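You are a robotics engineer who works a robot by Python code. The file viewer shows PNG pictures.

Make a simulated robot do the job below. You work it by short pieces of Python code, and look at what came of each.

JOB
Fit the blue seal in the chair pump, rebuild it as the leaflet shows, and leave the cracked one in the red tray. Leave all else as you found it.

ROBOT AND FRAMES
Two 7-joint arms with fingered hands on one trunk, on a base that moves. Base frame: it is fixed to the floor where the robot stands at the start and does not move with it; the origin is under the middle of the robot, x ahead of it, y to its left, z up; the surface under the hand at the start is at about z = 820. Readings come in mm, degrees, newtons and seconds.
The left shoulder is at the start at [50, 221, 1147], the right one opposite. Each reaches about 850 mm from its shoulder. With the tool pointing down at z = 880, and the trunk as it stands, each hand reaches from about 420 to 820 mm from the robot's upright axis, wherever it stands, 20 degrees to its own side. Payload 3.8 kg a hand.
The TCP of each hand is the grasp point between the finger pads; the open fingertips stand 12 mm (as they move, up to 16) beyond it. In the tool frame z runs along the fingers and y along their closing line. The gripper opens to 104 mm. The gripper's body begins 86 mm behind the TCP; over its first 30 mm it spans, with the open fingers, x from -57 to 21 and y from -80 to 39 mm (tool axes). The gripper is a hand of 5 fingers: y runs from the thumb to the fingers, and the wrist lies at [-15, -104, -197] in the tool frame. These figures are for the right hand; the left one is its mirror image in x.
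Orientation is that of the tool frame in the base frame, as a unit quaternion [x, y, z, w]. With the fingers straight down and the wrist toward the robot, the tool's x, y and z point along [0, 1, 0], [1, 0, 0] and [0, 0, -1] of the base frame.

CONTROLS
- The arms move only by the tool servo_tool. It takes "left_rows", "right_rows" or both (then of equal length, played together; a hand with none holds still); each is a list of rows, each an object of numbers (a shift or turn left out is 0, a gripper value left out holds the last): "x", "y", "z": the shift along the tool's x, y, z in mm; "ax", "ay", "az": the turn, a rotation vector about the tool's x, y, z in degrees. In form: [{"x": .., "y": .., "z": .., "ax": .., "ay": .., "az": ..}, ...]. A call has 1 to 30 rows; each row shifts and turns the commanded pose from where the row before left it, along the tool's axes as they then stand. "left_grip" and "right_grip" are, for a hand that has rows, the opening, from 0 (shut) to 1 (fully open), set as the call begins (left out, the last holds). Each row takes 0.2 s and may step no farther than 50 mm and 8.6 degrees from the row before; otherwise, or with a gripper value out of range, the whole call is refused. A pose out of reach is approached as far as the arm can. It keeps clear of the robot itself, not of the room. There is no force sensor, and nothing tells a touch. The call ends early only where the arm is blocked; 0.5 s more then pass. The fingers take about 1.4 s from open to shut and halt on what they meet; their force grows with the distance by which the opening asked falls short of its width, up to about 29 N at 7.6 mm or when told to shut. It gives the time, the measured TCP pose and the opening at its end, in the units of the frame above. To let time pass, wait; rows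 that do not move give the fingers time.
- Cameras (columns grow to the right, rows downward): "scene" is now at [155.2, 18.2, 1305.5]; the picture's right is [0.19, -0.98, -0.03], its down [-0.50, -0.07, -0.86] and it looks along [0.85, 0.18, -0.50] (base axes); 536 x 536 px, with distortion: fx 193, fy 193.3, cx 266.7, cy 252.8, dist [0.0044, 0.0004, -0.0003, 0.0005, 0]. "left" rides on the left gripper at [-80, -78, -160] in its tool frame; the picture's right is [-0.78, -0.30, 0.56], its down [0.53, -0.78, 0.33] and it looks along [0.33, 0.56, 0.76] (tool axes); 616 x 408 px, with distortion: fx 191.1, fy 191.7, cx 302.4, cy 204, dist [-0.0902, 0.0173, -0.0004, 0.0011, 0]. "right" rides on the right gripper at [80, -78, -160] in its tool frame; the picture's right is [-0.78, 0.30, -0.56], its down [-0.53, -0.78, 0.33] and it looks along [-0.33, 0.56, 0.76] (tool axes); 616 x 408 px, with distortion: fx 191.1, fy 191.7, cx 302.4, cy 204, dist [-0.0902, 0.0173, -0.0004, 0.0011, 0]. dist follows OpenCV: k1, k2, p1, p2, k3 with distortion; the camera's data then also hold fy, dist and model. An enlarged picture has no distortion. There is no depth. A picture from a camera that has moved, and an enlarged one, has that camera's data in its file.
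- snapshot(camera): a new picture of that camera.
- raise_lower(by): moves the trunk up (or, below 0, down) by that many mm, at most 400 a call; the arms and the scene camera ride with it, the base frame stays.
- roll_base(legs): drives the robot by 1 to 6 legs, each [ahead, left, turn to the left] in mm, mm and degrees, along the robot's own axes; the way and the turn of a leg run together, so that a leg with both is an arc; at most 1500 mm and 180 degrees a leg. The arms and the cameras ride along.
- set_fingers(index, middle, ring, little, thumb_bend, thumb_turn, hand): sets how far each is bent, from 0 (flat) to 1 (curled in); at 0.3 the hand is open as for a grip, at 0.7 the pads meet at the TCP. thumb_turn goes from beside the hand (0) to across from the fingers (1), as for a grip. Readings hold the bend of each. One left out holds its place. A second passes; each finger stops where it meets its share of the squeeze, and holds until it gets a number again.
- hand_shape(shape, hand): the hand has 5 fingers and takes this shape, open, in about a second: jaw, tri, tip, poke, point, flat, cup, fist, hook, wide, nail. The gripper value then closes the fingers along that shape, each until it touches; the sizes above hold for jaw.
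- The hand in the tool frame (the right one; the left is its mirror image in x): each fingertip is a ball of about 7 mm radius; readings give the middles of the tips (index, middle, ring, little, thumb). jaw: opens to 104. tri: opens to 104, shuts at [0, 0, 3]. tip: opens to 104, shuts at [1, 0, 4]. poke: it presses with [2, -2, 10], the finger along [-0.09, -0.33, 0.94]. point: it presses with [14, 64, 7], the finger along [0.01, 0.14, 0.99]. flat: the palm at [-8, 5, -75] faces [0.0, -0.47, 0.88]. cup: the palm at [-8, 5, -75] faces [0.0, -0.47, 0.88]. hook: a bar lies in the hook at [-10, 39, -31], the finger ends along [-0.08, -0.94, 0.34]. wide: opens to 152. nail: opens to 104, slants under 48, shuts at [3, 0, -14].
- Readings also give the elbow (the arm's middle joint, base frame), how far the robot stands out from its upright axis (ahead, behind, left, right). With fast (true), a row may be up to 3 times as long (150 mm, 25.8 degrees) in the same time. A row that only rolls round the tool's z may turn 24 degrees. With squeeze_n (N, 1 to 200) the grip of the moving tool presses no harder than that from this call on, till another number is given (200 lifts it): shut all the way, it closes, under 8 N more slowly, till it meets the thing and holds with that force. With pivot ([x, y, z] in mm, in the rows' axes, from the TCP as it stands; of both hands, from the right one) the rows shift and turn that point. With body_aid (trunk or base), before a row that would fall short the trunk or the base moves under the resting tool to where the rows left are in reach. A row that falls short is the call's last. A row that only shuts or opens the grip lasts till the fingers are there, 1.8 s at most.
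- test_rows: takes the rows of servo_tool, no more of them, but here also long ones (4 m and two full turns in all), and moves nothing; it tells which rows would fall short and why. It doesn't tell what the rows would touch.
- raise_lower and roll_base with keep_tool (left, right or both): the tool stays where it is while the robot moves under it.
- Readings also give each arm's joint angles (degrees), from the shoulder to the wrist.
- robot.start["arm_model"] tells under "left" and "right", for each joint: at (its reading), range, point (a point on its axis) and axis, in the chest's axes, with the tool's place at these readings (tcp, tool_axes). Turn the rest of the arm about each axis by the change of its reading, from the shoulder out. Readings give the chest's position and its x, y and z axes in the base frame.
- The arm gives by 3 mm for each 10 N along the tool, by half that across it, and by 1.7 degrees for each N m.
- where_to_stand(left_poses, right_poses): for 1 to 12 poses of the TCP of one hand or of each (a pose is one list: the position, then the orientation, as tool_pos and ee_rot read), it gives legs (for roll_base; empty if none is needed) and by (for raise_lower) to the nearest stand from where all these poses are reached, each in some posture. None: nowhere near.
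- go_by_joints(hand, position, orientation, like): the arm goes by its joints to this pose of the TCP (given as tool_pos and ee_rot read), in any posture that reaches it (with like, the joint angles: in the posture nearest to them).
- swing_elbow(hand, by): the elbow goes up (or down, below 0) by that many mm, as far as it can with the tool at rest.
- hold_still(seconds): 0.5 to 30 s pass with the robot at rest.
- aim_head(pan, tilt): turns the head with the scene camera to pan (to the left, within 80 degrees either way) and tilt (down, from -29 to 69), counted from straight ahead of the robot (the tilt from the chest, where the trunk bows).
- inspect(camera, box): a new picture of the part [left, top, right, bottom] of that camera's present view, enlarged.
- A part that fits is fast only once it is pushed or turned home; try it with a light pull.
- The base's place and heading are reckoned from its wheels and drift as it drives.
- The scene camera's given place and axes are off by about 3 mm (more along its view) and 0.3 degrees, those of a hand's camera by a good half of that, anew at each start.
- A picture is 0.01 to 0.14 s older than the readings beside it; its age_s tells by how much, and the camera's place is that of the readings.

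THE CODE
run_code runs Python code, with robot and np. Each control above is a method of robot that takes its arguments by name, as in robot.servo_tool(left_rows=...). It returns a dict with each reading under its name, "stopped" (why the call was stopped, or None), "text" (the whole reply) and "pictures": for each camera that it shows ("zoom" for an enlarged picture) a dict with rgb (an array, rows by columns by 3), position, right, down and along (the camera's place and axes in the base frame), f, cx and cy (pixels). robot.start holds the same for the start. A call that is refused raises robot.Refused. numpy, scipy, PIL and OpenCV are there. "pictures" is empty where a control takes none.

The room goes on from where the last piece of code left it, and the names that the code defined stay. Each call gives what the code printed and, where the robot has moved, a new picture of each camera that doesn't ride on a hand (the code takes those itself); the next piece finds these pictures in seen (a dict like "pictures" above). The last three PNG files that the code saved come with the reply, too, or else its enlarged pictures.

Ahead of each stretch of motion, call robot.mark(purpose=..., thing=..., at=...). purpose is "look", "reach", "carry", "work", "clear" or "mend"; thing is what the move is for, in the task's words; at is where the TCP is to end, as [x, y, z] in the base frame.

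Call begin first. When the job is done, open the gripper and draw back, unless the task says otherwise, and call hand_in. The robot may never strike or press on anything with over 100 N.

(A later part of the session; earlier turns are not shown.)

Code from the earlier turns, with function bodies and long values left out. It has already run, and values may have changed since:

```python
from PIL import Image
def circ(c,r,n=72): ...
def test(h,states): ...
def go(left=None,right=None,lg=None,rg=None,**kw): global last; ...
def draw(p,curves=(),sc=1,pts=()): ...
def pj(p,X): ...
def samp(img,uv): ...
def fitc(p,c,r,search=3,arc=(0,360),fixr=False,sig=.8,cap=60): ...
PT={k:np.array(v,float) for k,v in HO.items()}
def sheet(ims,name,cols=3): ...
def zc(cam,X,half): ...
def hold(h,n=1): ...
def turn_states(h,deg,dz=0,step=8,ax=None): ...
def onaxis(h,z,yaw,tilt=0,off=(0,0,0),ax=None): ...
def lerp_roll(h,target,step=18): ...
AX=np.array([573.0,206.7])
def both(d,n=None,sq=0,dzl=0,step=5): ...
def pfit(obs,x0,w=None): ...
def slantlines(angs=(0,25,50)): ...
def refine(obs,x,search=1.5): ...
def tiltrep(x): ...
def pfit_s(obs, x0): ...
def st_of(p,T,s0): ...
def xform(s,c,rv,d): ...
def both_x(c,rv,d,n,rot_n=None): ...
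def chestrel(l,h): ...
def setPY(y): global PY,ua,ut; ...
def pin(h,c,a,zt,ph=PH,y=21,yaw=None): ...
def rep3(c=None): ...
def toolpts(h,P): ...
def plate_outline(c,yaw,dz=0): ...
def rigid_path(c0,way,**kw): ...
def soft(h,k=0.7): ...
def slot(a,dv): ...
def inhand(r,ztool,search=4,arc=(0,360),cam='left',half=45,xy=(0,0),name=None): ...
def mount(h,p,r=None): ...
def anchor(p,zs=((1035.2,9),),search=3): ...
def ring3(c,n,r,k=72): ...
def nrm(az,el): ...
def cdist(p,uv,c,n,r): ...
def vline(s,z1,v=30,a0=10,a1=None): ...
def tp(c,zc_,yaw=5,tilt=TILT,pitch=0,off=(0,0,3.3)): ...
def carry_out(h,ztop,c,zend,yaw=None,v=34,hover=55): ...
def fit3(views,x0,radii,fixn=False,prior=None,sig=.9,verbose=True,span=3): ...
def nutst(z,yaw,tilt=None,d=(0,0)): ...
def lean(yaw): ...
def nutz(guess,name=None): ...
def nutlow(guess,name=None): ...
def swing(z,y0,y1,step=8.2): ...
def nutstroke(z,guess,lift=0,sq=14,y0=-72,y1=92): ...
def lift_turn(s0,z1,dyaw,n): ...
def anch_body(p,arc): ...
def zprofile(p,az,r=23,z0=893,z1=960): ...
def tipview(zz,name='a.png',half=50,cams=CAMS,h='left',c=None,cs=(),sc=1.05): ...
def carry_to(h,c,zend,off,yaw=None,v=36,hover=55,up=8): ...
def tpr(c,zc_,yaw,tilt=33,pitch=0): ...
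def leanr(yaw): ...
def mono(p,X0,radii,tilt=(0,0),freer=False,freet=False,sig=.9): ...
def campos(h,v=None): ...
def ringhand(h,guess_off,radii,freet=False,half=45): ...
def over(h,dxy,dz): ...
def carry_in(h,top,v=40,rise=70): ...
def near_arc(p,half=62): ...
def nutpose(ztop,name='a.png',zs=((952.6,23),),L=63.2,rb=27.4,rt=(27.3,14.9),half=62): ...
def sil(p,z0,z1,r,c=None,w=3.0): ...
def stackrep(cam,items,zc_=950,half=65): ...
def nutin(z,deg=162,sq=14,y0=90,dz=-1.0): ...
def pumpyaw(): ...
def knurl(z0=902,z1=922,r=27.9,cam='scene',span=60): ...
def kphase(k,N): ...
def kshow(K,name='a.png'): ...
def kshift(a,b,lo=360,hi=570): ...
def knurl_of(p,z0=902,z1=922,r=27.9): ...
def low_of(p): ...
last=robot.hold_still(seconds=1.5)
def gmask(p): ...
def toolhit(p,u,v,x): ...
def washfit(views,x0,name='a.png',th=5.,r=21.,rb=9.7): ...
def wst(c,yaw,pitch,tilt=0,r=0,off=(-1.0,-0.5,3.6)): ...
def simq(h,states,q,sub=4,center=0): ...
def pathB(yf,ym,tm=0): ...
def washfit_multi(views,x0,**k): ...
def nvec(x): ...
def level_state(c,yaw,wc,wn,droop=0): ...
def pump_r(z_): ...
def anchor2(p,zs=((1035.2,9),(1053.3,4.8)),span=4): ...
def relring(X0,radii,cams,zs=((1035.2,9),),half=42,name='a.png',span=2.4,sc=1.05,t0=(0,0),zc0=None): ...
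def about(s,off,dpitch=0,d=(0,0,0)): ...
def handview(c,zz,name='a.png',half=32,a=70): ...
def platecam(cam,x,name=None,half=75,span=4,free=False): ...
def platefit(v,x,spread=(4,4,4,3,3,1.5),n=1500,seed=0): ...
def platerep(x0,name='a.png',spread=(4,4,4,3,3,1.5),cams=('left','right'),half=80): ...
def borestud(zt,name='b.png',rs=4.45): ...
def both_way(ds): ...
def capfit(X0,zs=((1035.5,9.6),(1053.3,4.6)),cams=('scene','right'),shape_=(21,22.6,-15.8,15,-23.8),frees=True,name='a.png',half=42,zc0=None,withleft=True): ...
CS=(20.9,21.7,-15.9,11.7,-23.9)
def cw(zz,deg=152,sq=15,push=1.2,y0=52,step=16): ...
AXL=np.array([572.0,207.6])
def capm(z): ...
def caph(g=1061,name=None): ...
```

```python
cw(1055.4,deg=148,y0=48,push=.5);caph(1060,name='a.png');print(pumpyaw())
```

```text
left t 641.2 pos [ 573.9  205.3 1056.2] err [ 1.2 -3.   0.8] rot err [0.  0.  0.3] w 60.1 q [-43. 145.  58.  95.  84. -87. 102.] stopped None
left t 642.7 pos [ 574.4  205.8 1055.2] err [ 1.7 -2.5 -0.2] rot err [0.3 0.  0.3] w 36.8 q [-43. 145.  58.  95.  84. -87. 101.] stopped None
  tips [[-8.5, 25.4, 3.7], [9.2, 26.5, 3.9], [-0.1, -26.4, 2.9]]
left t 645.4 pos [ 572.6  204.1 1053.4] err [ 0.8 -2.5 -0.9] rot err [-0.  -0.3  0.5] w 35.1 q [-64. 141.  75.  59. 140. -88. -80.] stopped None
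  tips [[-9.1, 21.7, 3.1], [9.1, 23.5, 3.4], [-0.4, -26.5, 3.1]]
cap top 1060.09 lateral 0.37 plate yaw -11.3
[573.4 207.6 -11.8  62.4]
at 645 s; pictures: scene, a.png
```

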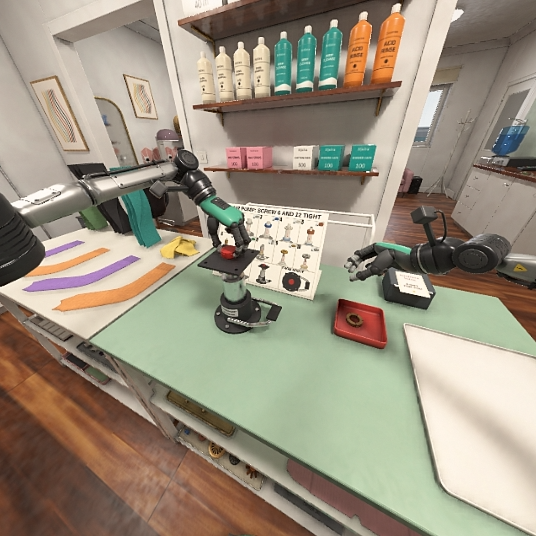

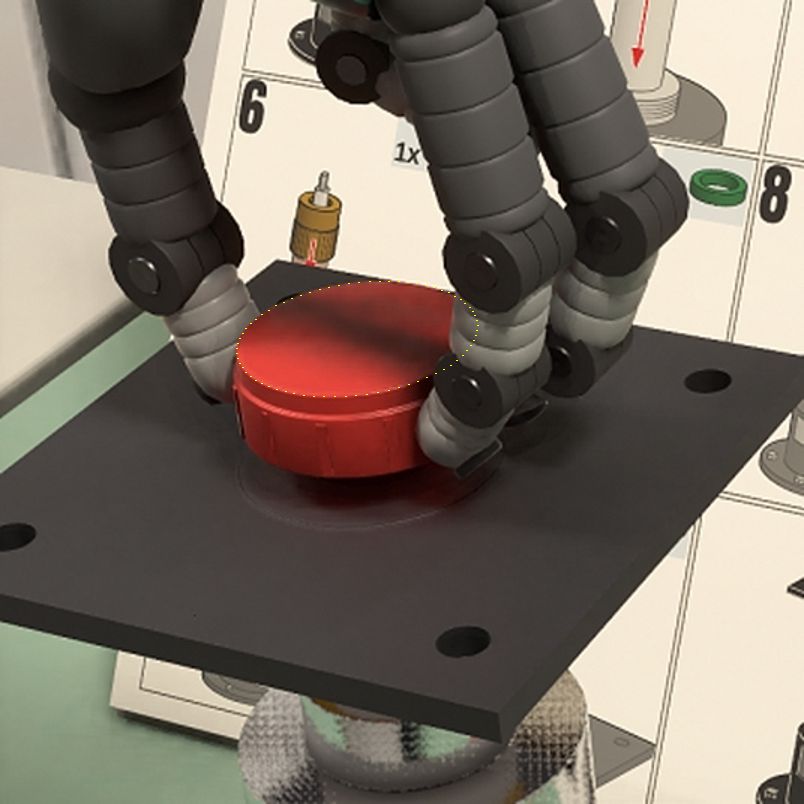

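```python
def unwrap(cam,z=1059.8):
    v=zc(cam,[*AX,1050],36)
    if cam=='left':
        c,r,s=fitc(v,[*AX,z],20.9,search=4,fixr=True)
    else:
        c,r,s=fitc(v,[*AX,z],20.9,search=4,fixr=True)
    th=np.radians(np.arange(0,360,.5));zs=np.arange(-3,-16,-.25)
    P=np.array([[c+[22.1*np.cos(t),22.1*np.sin(t),dz] for t in th] for dz in zs]).reshape(-1,3)
    im=samp(v['rgb'].astype(float),pj(v,P)).reshape(len(zs),len(th),3)
    w=v['position']-c;a0=np.degrees(np.arctan2(w[1],w[0]));vis=np.cos(th-np.radians(a0))>.3
    im[:,~vis]*=0.2
    return np.clip(im*1.3,0,255).astype(np.uint8),v
UW=[]
def uwshow(name='b.png'):
    ims=[unwrap(c)[0] for c in ('scene','right','left')];UW.append(ims)
    rows=[]
    for k in range(3):
        for u in UW[-4:]: rows.append(u[k])
        rows.append(np.full((6,720,3),255,np.uint8))
    Image.fromarray(np.vstack(rows)).resize((1800,int(sum(r.shape[0] for r in rows)*1.6))).save(name)
go(left=hold('left')+lerp_roll('left',onaxis('left',1055.6,48,0,(0,-1,0),ax=AXL+[0,.6]),step=20),lg=0.58)
go(left=hold('left'),lg=0,squeeze_n=22)
uwshow()
go(left=turn_states('left',-58,-.6,step=12,ax=AXL+[0,.6]))
print(np.array(last['left_fingertips'])[[0,1,4]].tolist())
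uwshow();caph(1060,name='a.png');print(pumpyaw())
```

```text
left t 648.9 pos [ 574.9  206.4 1055.4] err [ 2.2 -2.5 -0.2] rot err [ 0.2 -0.2  0.2] w 59.5 q [-44. 145.  58.  95.  83. -87. 102.] stopped None
left t 650.8 pos [ 574.5  206.5 1055.3] err [ 1.8 -2.4 -0.3] rot err [0.1 0.1 0.1] w 34.3 q [-44. 145.  58.  95.  83. -87. 101.] stopped None
left t 652.5 pos [ 574.1  206.8 1055.1] err [ 1.1 -1.2  0.1] rot err [-0.2 -0.1  0. ] w 33.6 q [-45. 126.  62. 102.  88. -58.  40.] stopped None
[[-9.0, 24.1, 3.8], [10.0, 24.6, 3.6], [-1.0, -24.8, 3.1]]
cap top 1059.92 lateral 0.23 plate yaw -11.6
[573.5 207.3 -11.8  62.4]
at 652 s; pictures: scene, b.png, a.png
```

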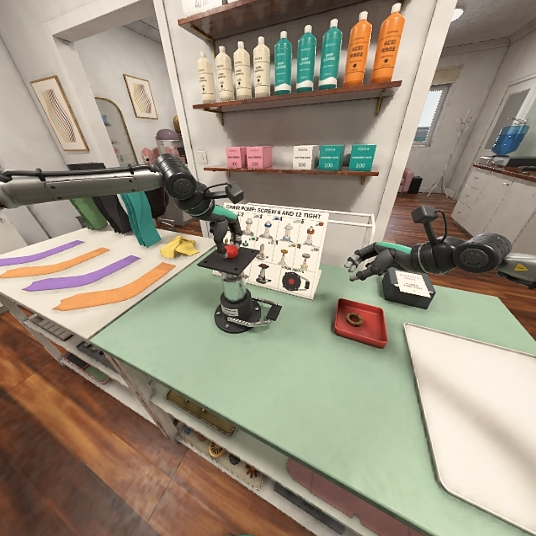

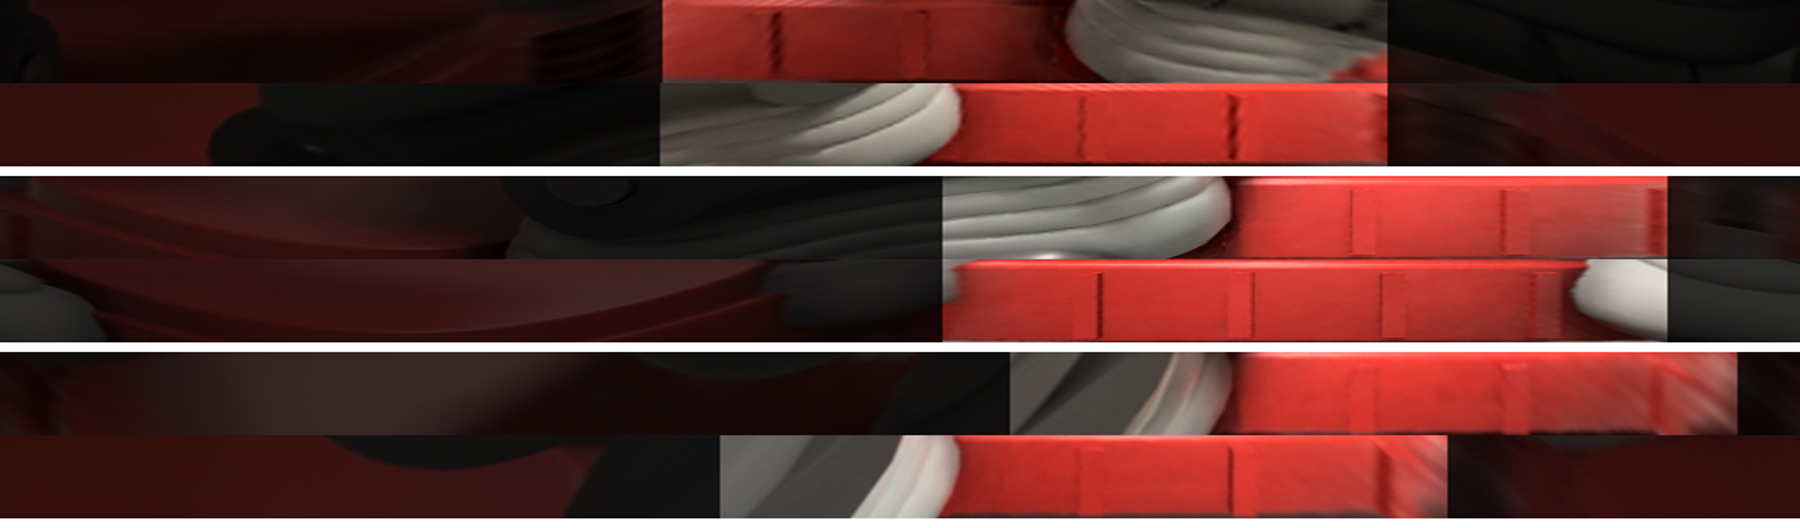

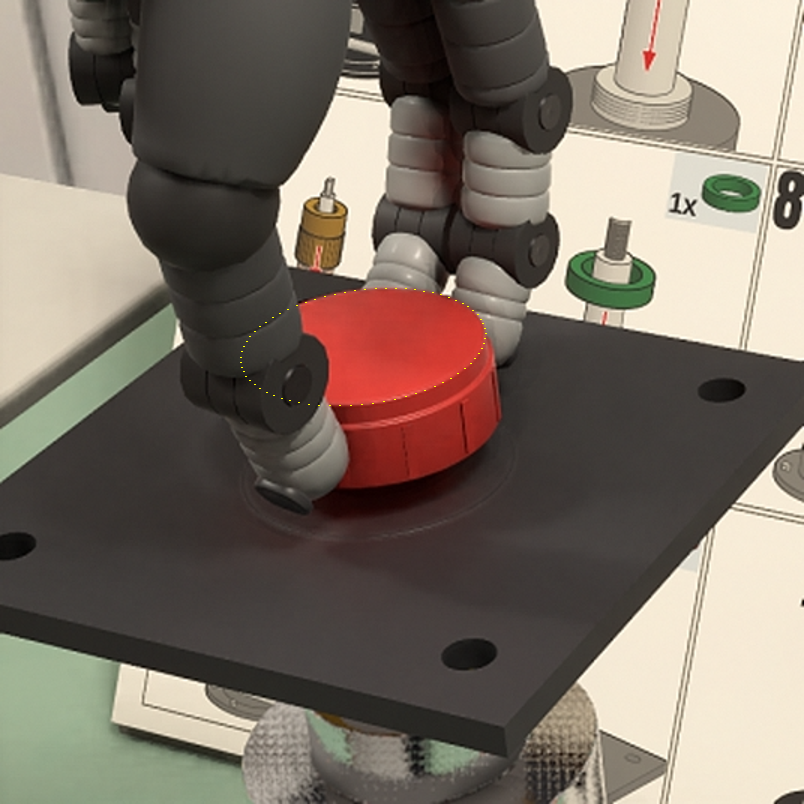

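```python
go(left=turn_states('left',-40,-.3,step=10,ax=AXL+[0,.6]))
print(np.array(last['left_fingertips'])[[0,1,4]].tolist())
uwshow();caph(1060,name='a.png');print(pumpyaw())
```

```text
left t 654.3 pos [ 572.4  205.2 1055.4] err [-0.2 -2.2  0.7] rot err [-0.   0.1  0.2] w 33.1 q [-52. 126.  67.  89. 120. -57. -22.] stopped None
[[-7.9, 23.0, 3.9], [9.9, 23.6, 3.7], [-0.6, -26.2, 3.1]]
cap top 1059.86 lateral 0.20 plate yaw -12.7
[573.4 207.5 -11.8  62.5]
at 654 s; pictures: scene, b.png, a.png
```

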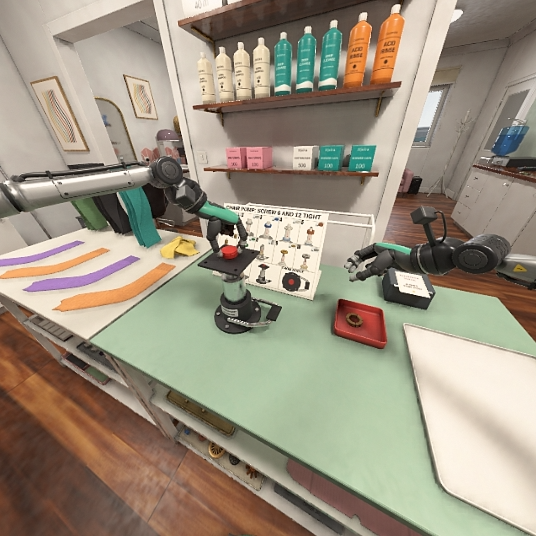

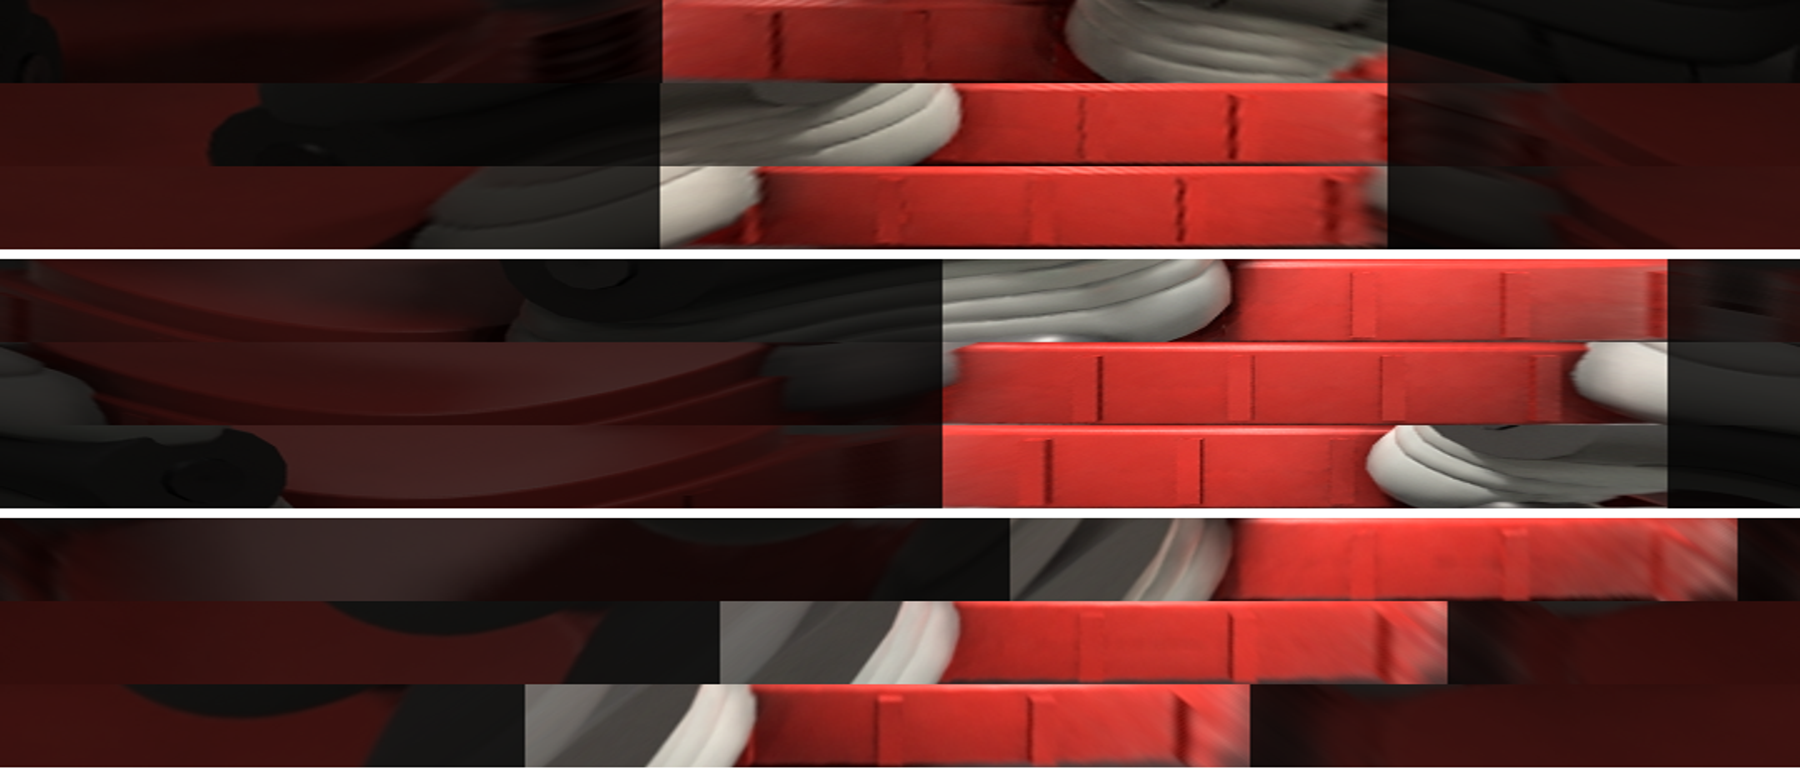

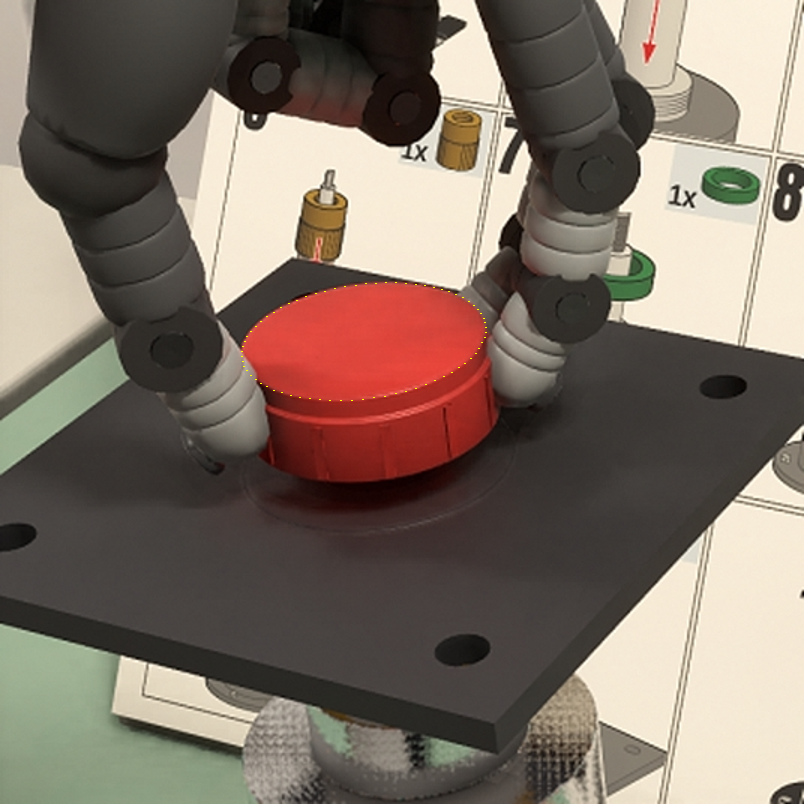

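```python
go(left=turn_states('left',-22,-.1,step=8,ax=AXL+[0,.6]))
print(np.array(last['left_fingertips'])[[0,1,4]].tolist())
uwshow();caph(1060,name='a.png');print(pumpyaw())
```

```text
left t 655.5 pos [ 572.9  205.3 1055.5] err [ 0.6 -1.9  0.9] rot err [-0.3 -0.4  0.6] w 33.0 q [-56. 131.  69.  77. 134. -68. -51.] stopped None
[[-7.9, 23.0, 3.9], [9.9, 23.4, 3.8], [-1.8, -25.6, 2.7]]
cap top 1059.87 lateral 0.31 plate yaw -13.1
[573.5 207.6 -11.7  62.5]
at 655 s; pictures: scene, b.png, a.png
```

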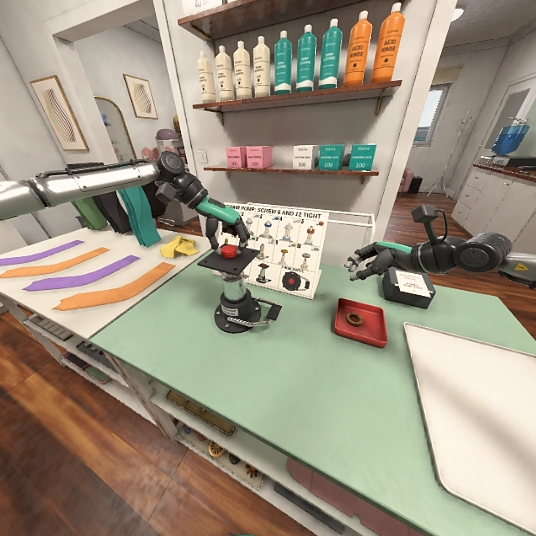

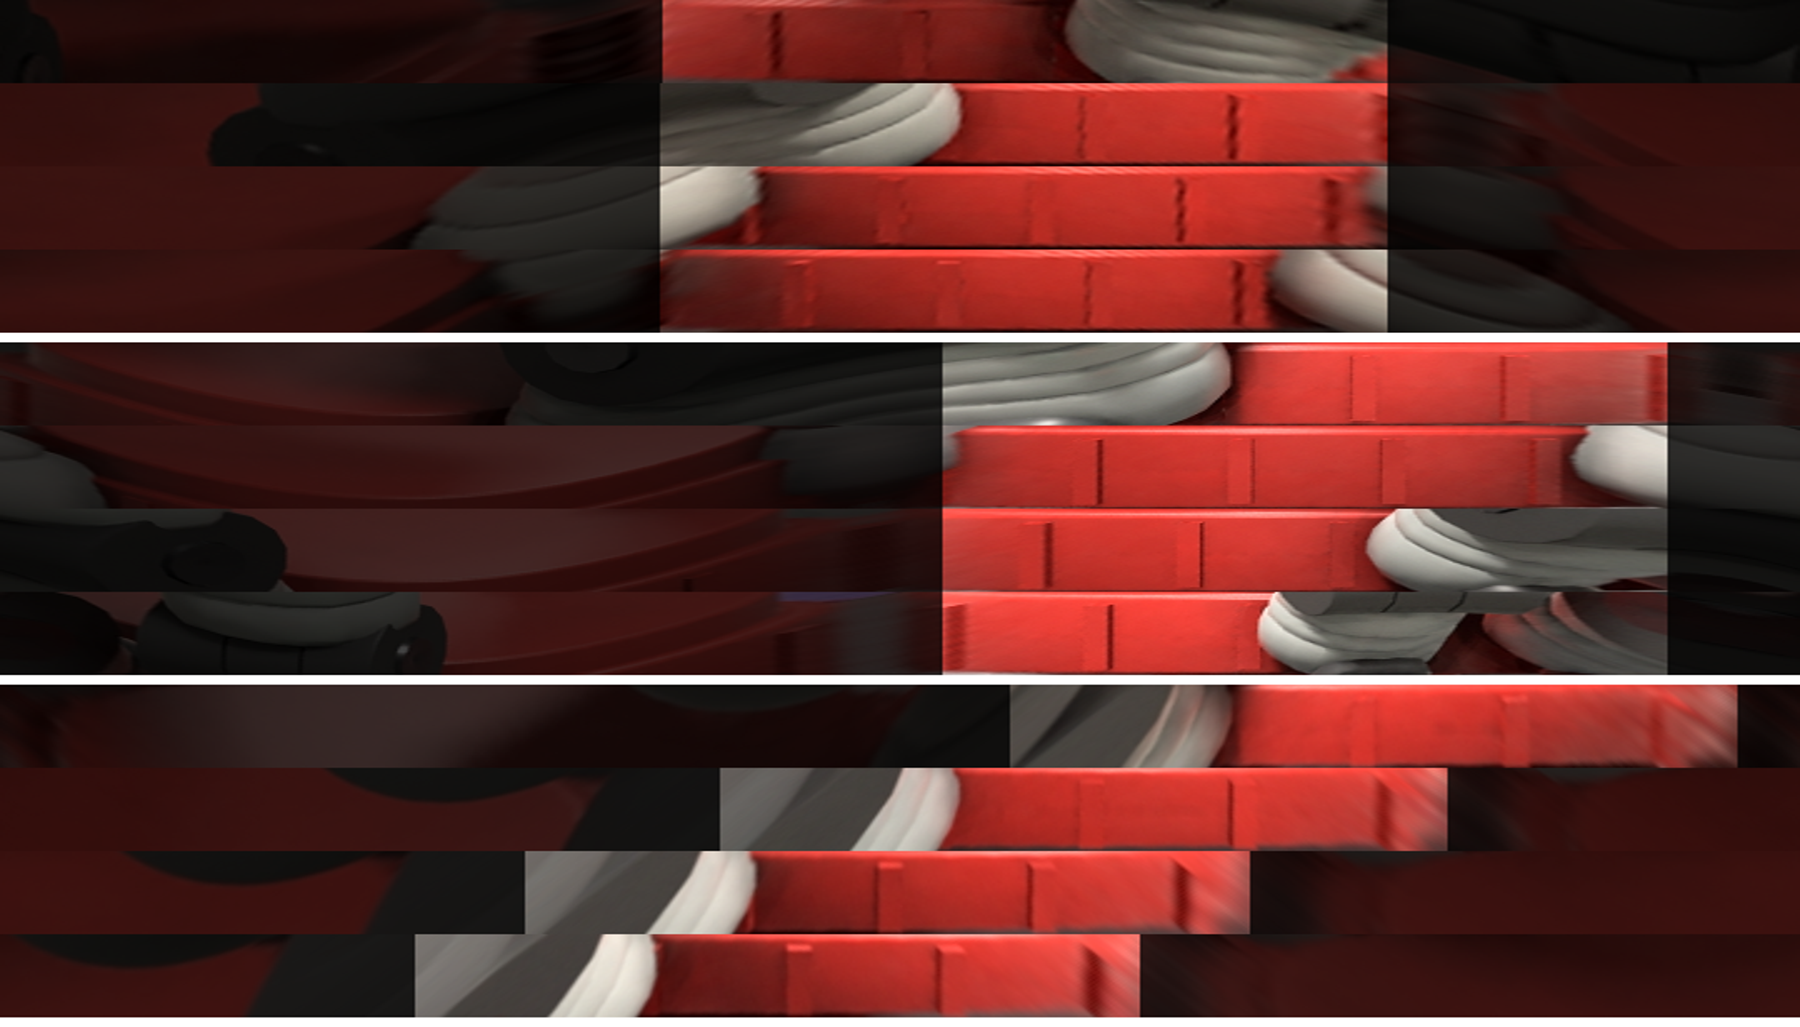

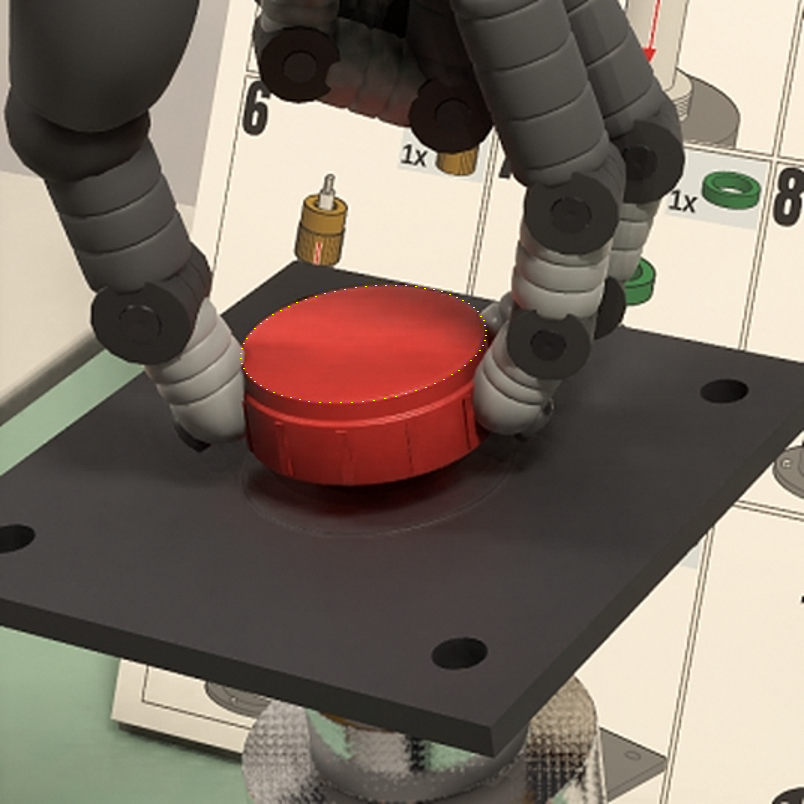

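```python
go(left=turn_states('left',-24,-.1,step=8,ax=AXL+[0,.6]))
print(np.array(last['left_fingertips'])[[0,1,4]].tolist())
uwshow();caph(1060,name='a.png');print(pumpyaw())
```

```text
left t 656.8 pos [ 572.7  205.4 1055.7] err [ 0.8 -1.8  1.2] rot err [-0.4 -0.2  0.6] w 31.7 q [-62. 139.  74.  61. 141. -85. -76.] stopped None
[[-7.9, 23.0, 3.9], [8.9, 23.2, 3.4], [-2.8, -25.5, 3.6]]
cap top 1059.74 lateral 0.21 plate yaw -13.9
[573.5 207.5 -11.7  62.4]
at 657 s; pictures: scene, b.png, a.png
```

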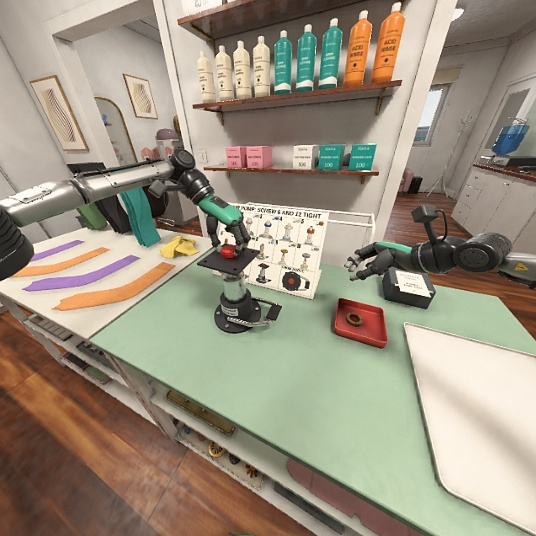

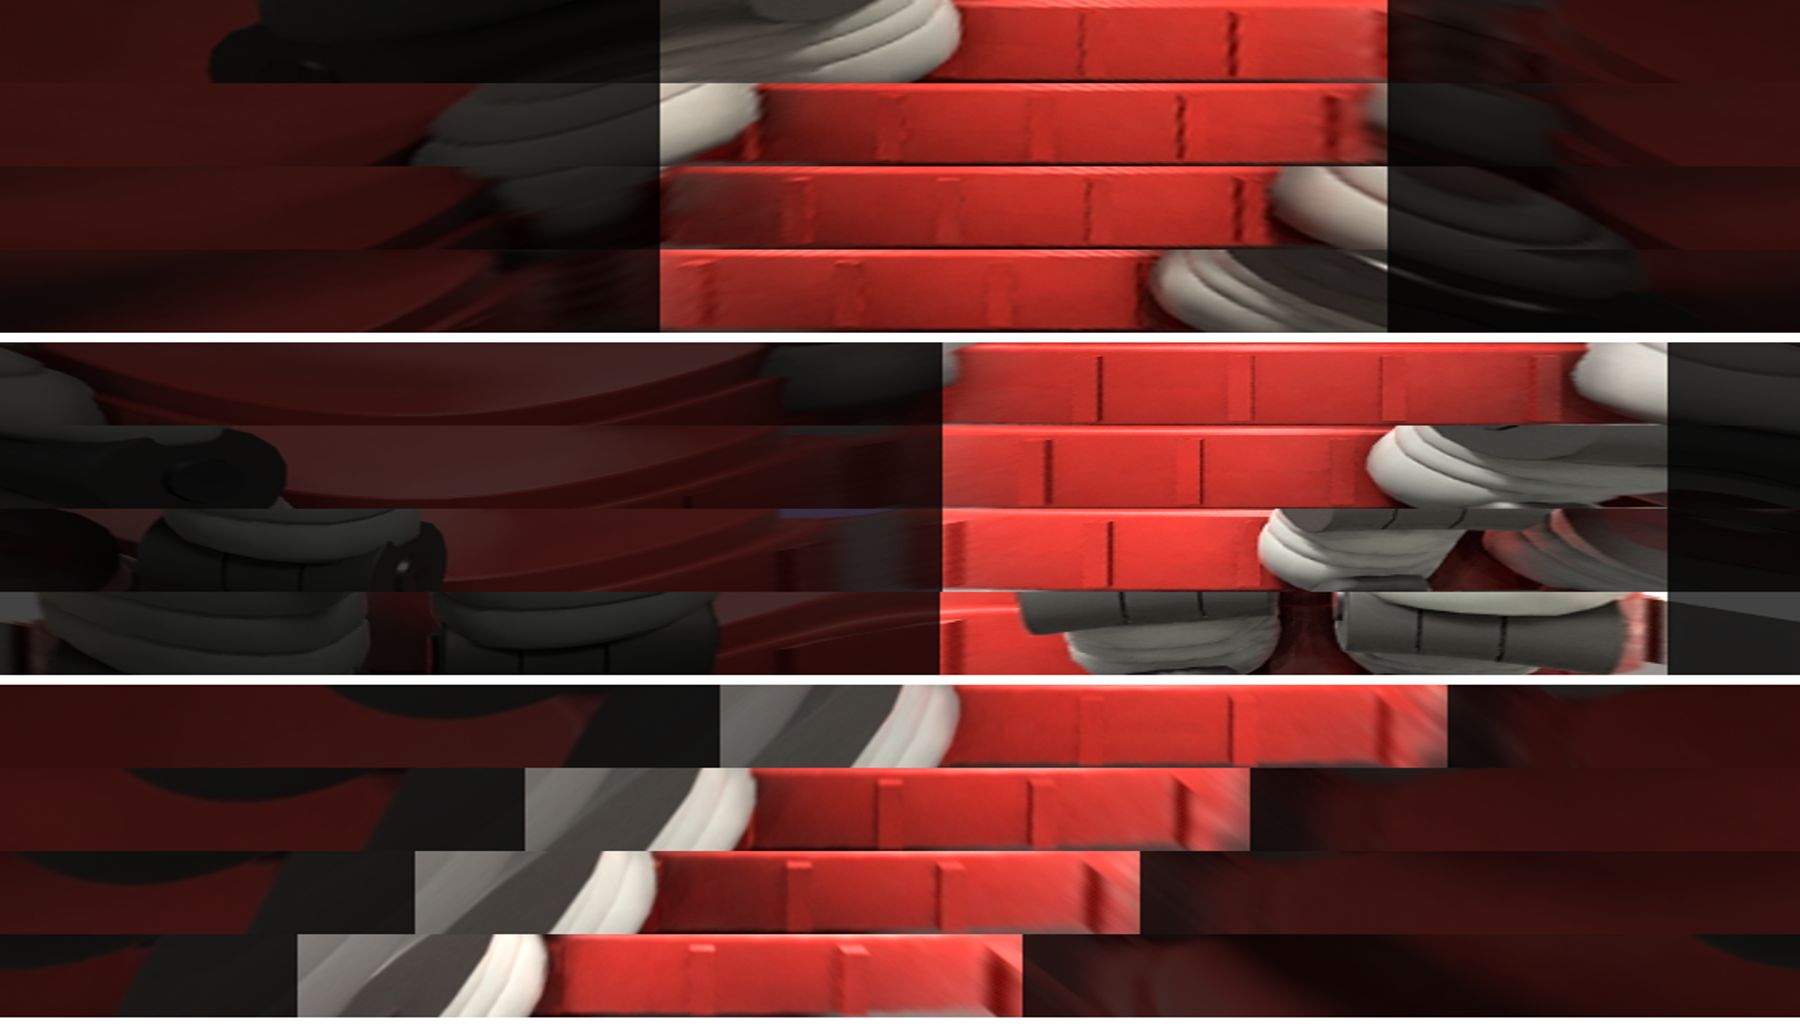

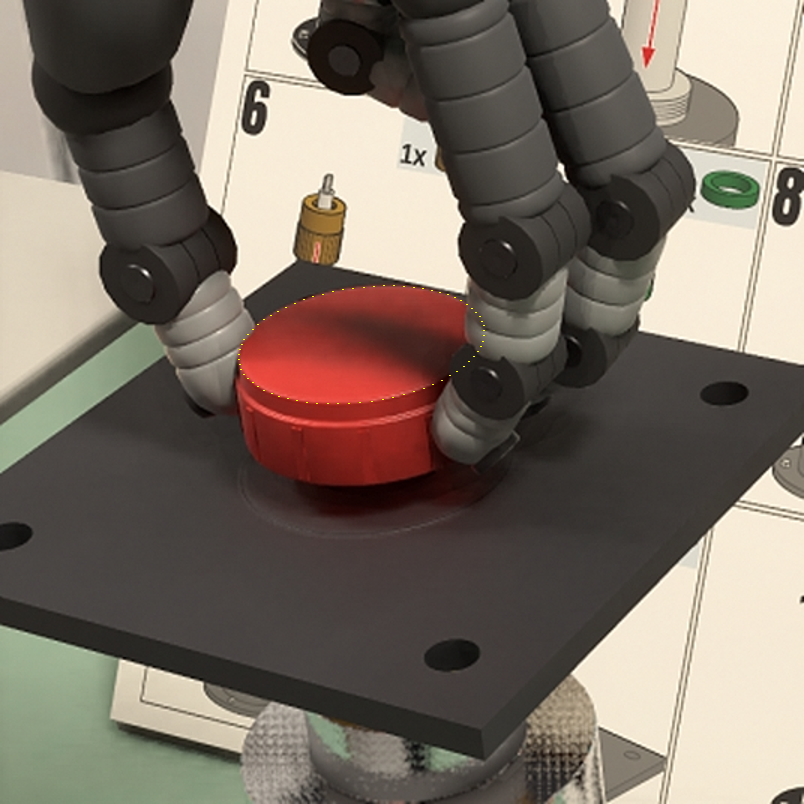

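```python
print(PT)
A2=AXL+[0,.6]
go(left=hold('left')+lerp_roll('left',onaxis('left',1055.2,25,0,(0,-1,0),ax=A2),step=20),lg=0.58)
go(left=hold('left'),lg=0,squeeze_n=26)
print(np.array(last['left_fingertips'])[[0,1,4]].tolist())
uwshow()
go(left=turn_states('left',-40,-.4,step=9,ax=A2))
print(np.array(last['left_fingertips'])[[0,1,4]].tolist())
uwshow();caph(1060,name='a.png');print(pumpyaw())
```

```text
{'A': array([ 541.2,  259.4, 1035.2]), 'B': array([ 521. ,  171.3, 1035.2]), 'C': array([ 608.9,  151.1, 1035.2]), 'D': array([ 629.2,  239.1, 1035.2]), 'l0': array([ 865.2,  306. , 1075.3]), 'l1': array([ 848.5,  248.5, 1060.6]), 'l2': array([ 836.4,  182.7, 1057. ]), 'l3': array([ 833.3,  115.4, 1046.4]), 'l4': array([ 816.8,   32.1, 1047.8]), 'l5': array([822.9, 337.2, 987.9]), 'l6': array([810.4, 266.4, 985.1]), 'l7': array([807.7, 203.8, 971.1]), 'l8': array([789.6, 120.4, 971.1]), 'l9': array([772.3,  37.2, 970.8]), 'l10': array([783. , 347.3, 911.3]), 'l11': array([770.6, 276.4, 908.4]), 'l12': array([735.2,  70.7, 895.7]), 'l13': array([698.1,  -1.5, 859.4]), 'l14': array([730. , 157.5, 856.1]), 'l15': array([ 814. ,  -18.4, 1060. ])}
left t 660.1 pos [ 573.1  204.4 1055.9] err [ 0.2 -4.2  0.7] rot err [0.2 0.  0.3] w 59.3 q [-38. 139.  52. 102.  83. -71.  82.] stopped None
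left t 662.3 pos [ 573.2  204.1 1055.4] err [ 0.3 -4.5  0.2] rot err [ 0.3 -0.   0.2] w 33.6 q [-38. 139.  52. 102.  83. -71.  82.] stopped None
[[-9.1, 24.0, 4.2], [9.1, 26.0, 4.7], [0.1, -24.7, 3.6]]
left t 664.1 pos [ 572.3  204.7 1053.3] err [-0.7 -3.2 -1.5] rot err [-0.1 -0.1  1.2] w 32.8 q [-41. 127.  56. 102.  93. -54.  34.] stopped None
[[-8.1, 25.3, 4.5], [10.0, 23.3, 2.5], [-8.0, -22.8, 1.7]]
cap top 1059.76 lateral 0.33 plate yaw -14.4
[573.5 207.4 -11.8  62.4]
at 664 s; pictures: scene, b.png, a.png
```

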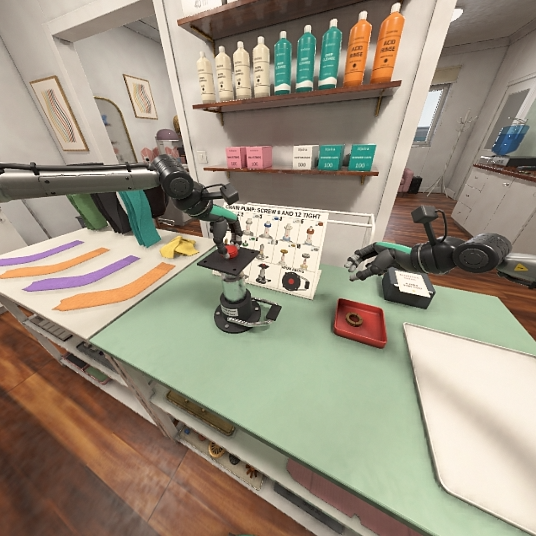

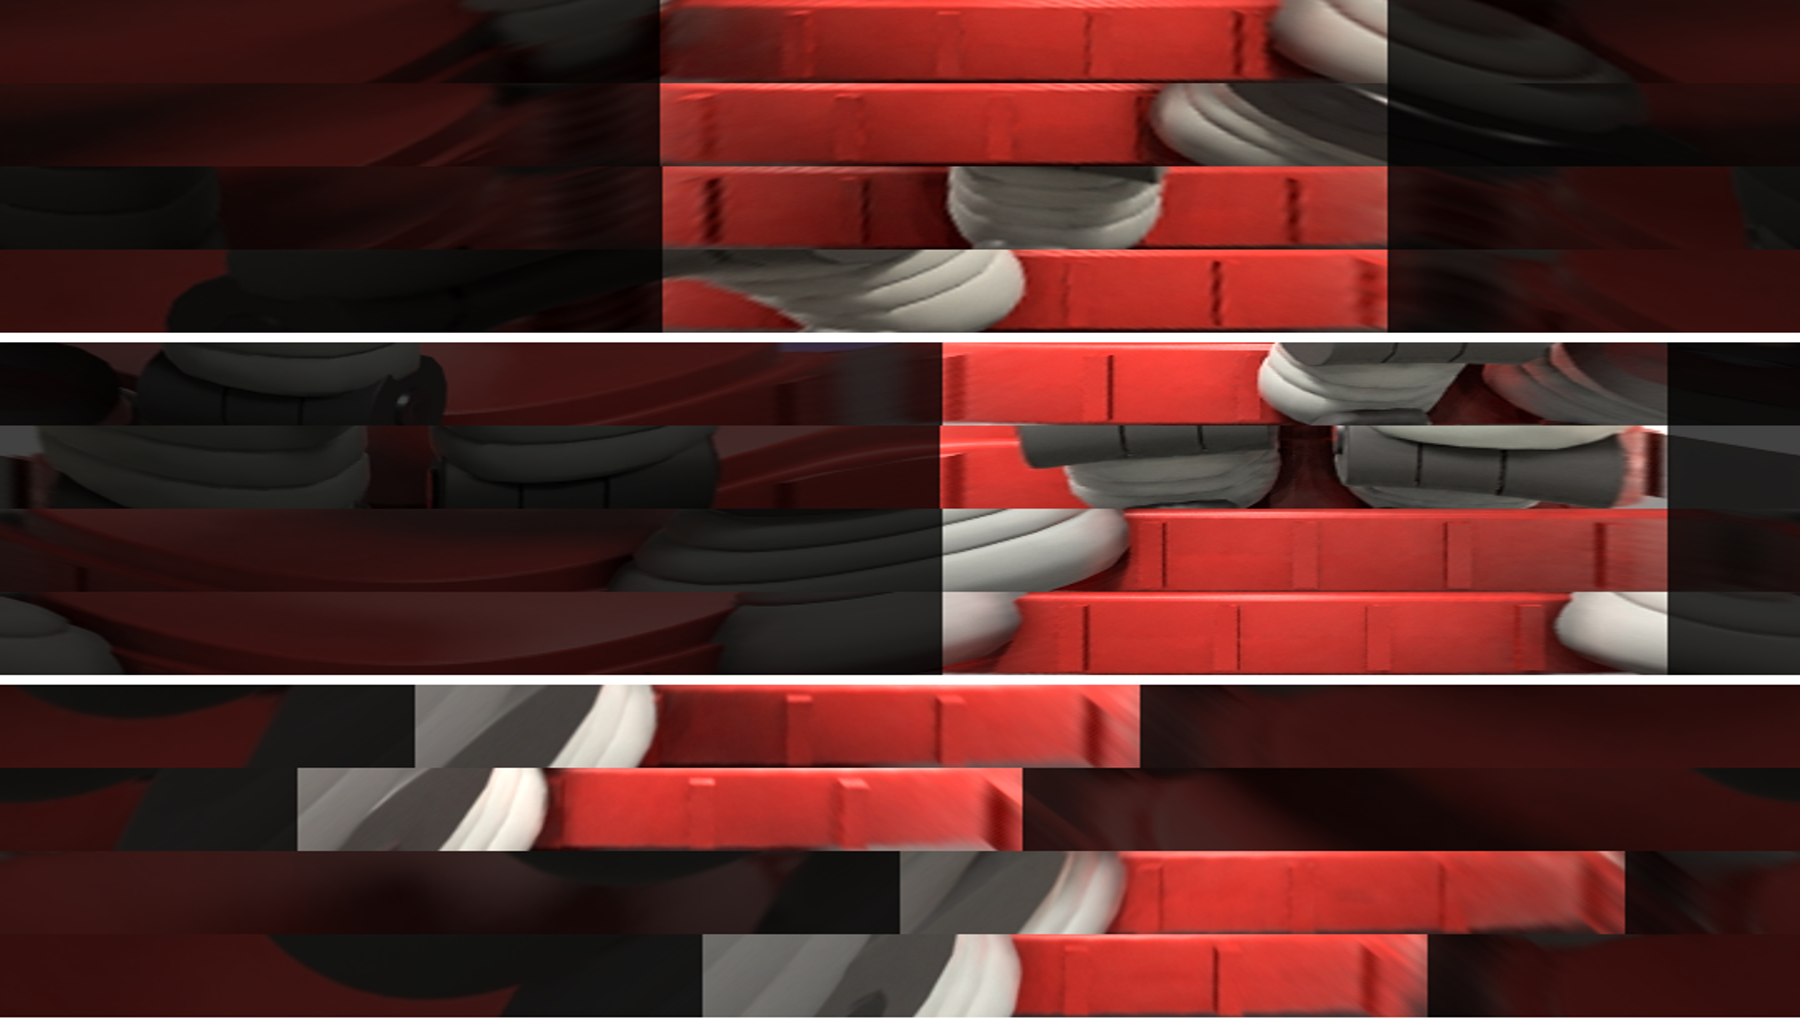

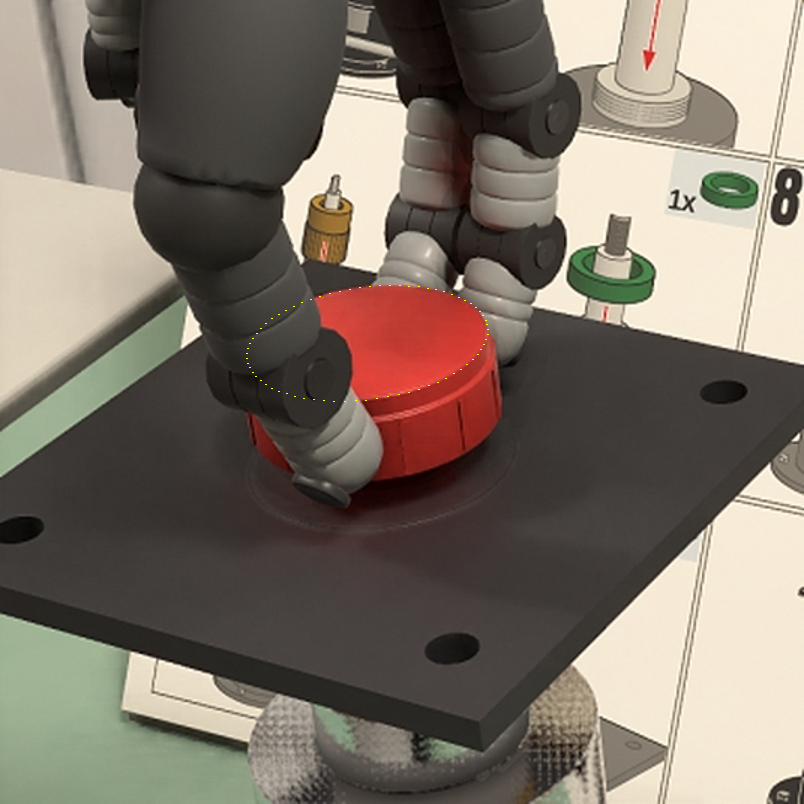

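```python
go(left=turn_states('left',-12,0,step=5,ax=A2))
print(np.array(last['left_fingertips'])[[0,1,4]].tolist())
uwshow();caph(1060,name='a.png');print(pumpyaw())
```

```text
left t 665.4 pos [ 571.8  203.2 1053.9] err [-1.1 -4.5 -0.9] rot err [0.3 0.  1.5] w 32.7 q [-44. 125.  60.  99. 101. -53.  16.] stopped None
[[-7.2, 23.7, 3.6], [10.0, 23.3, 2.5], [-7.0, -23.0, 2.6]]
cap top 1059.70 lateral 0.25 plate yaw -14.7
[573.7 207.6 -11.7  62.4]
at 665 s; pictures: scene, b.png, a.png
```

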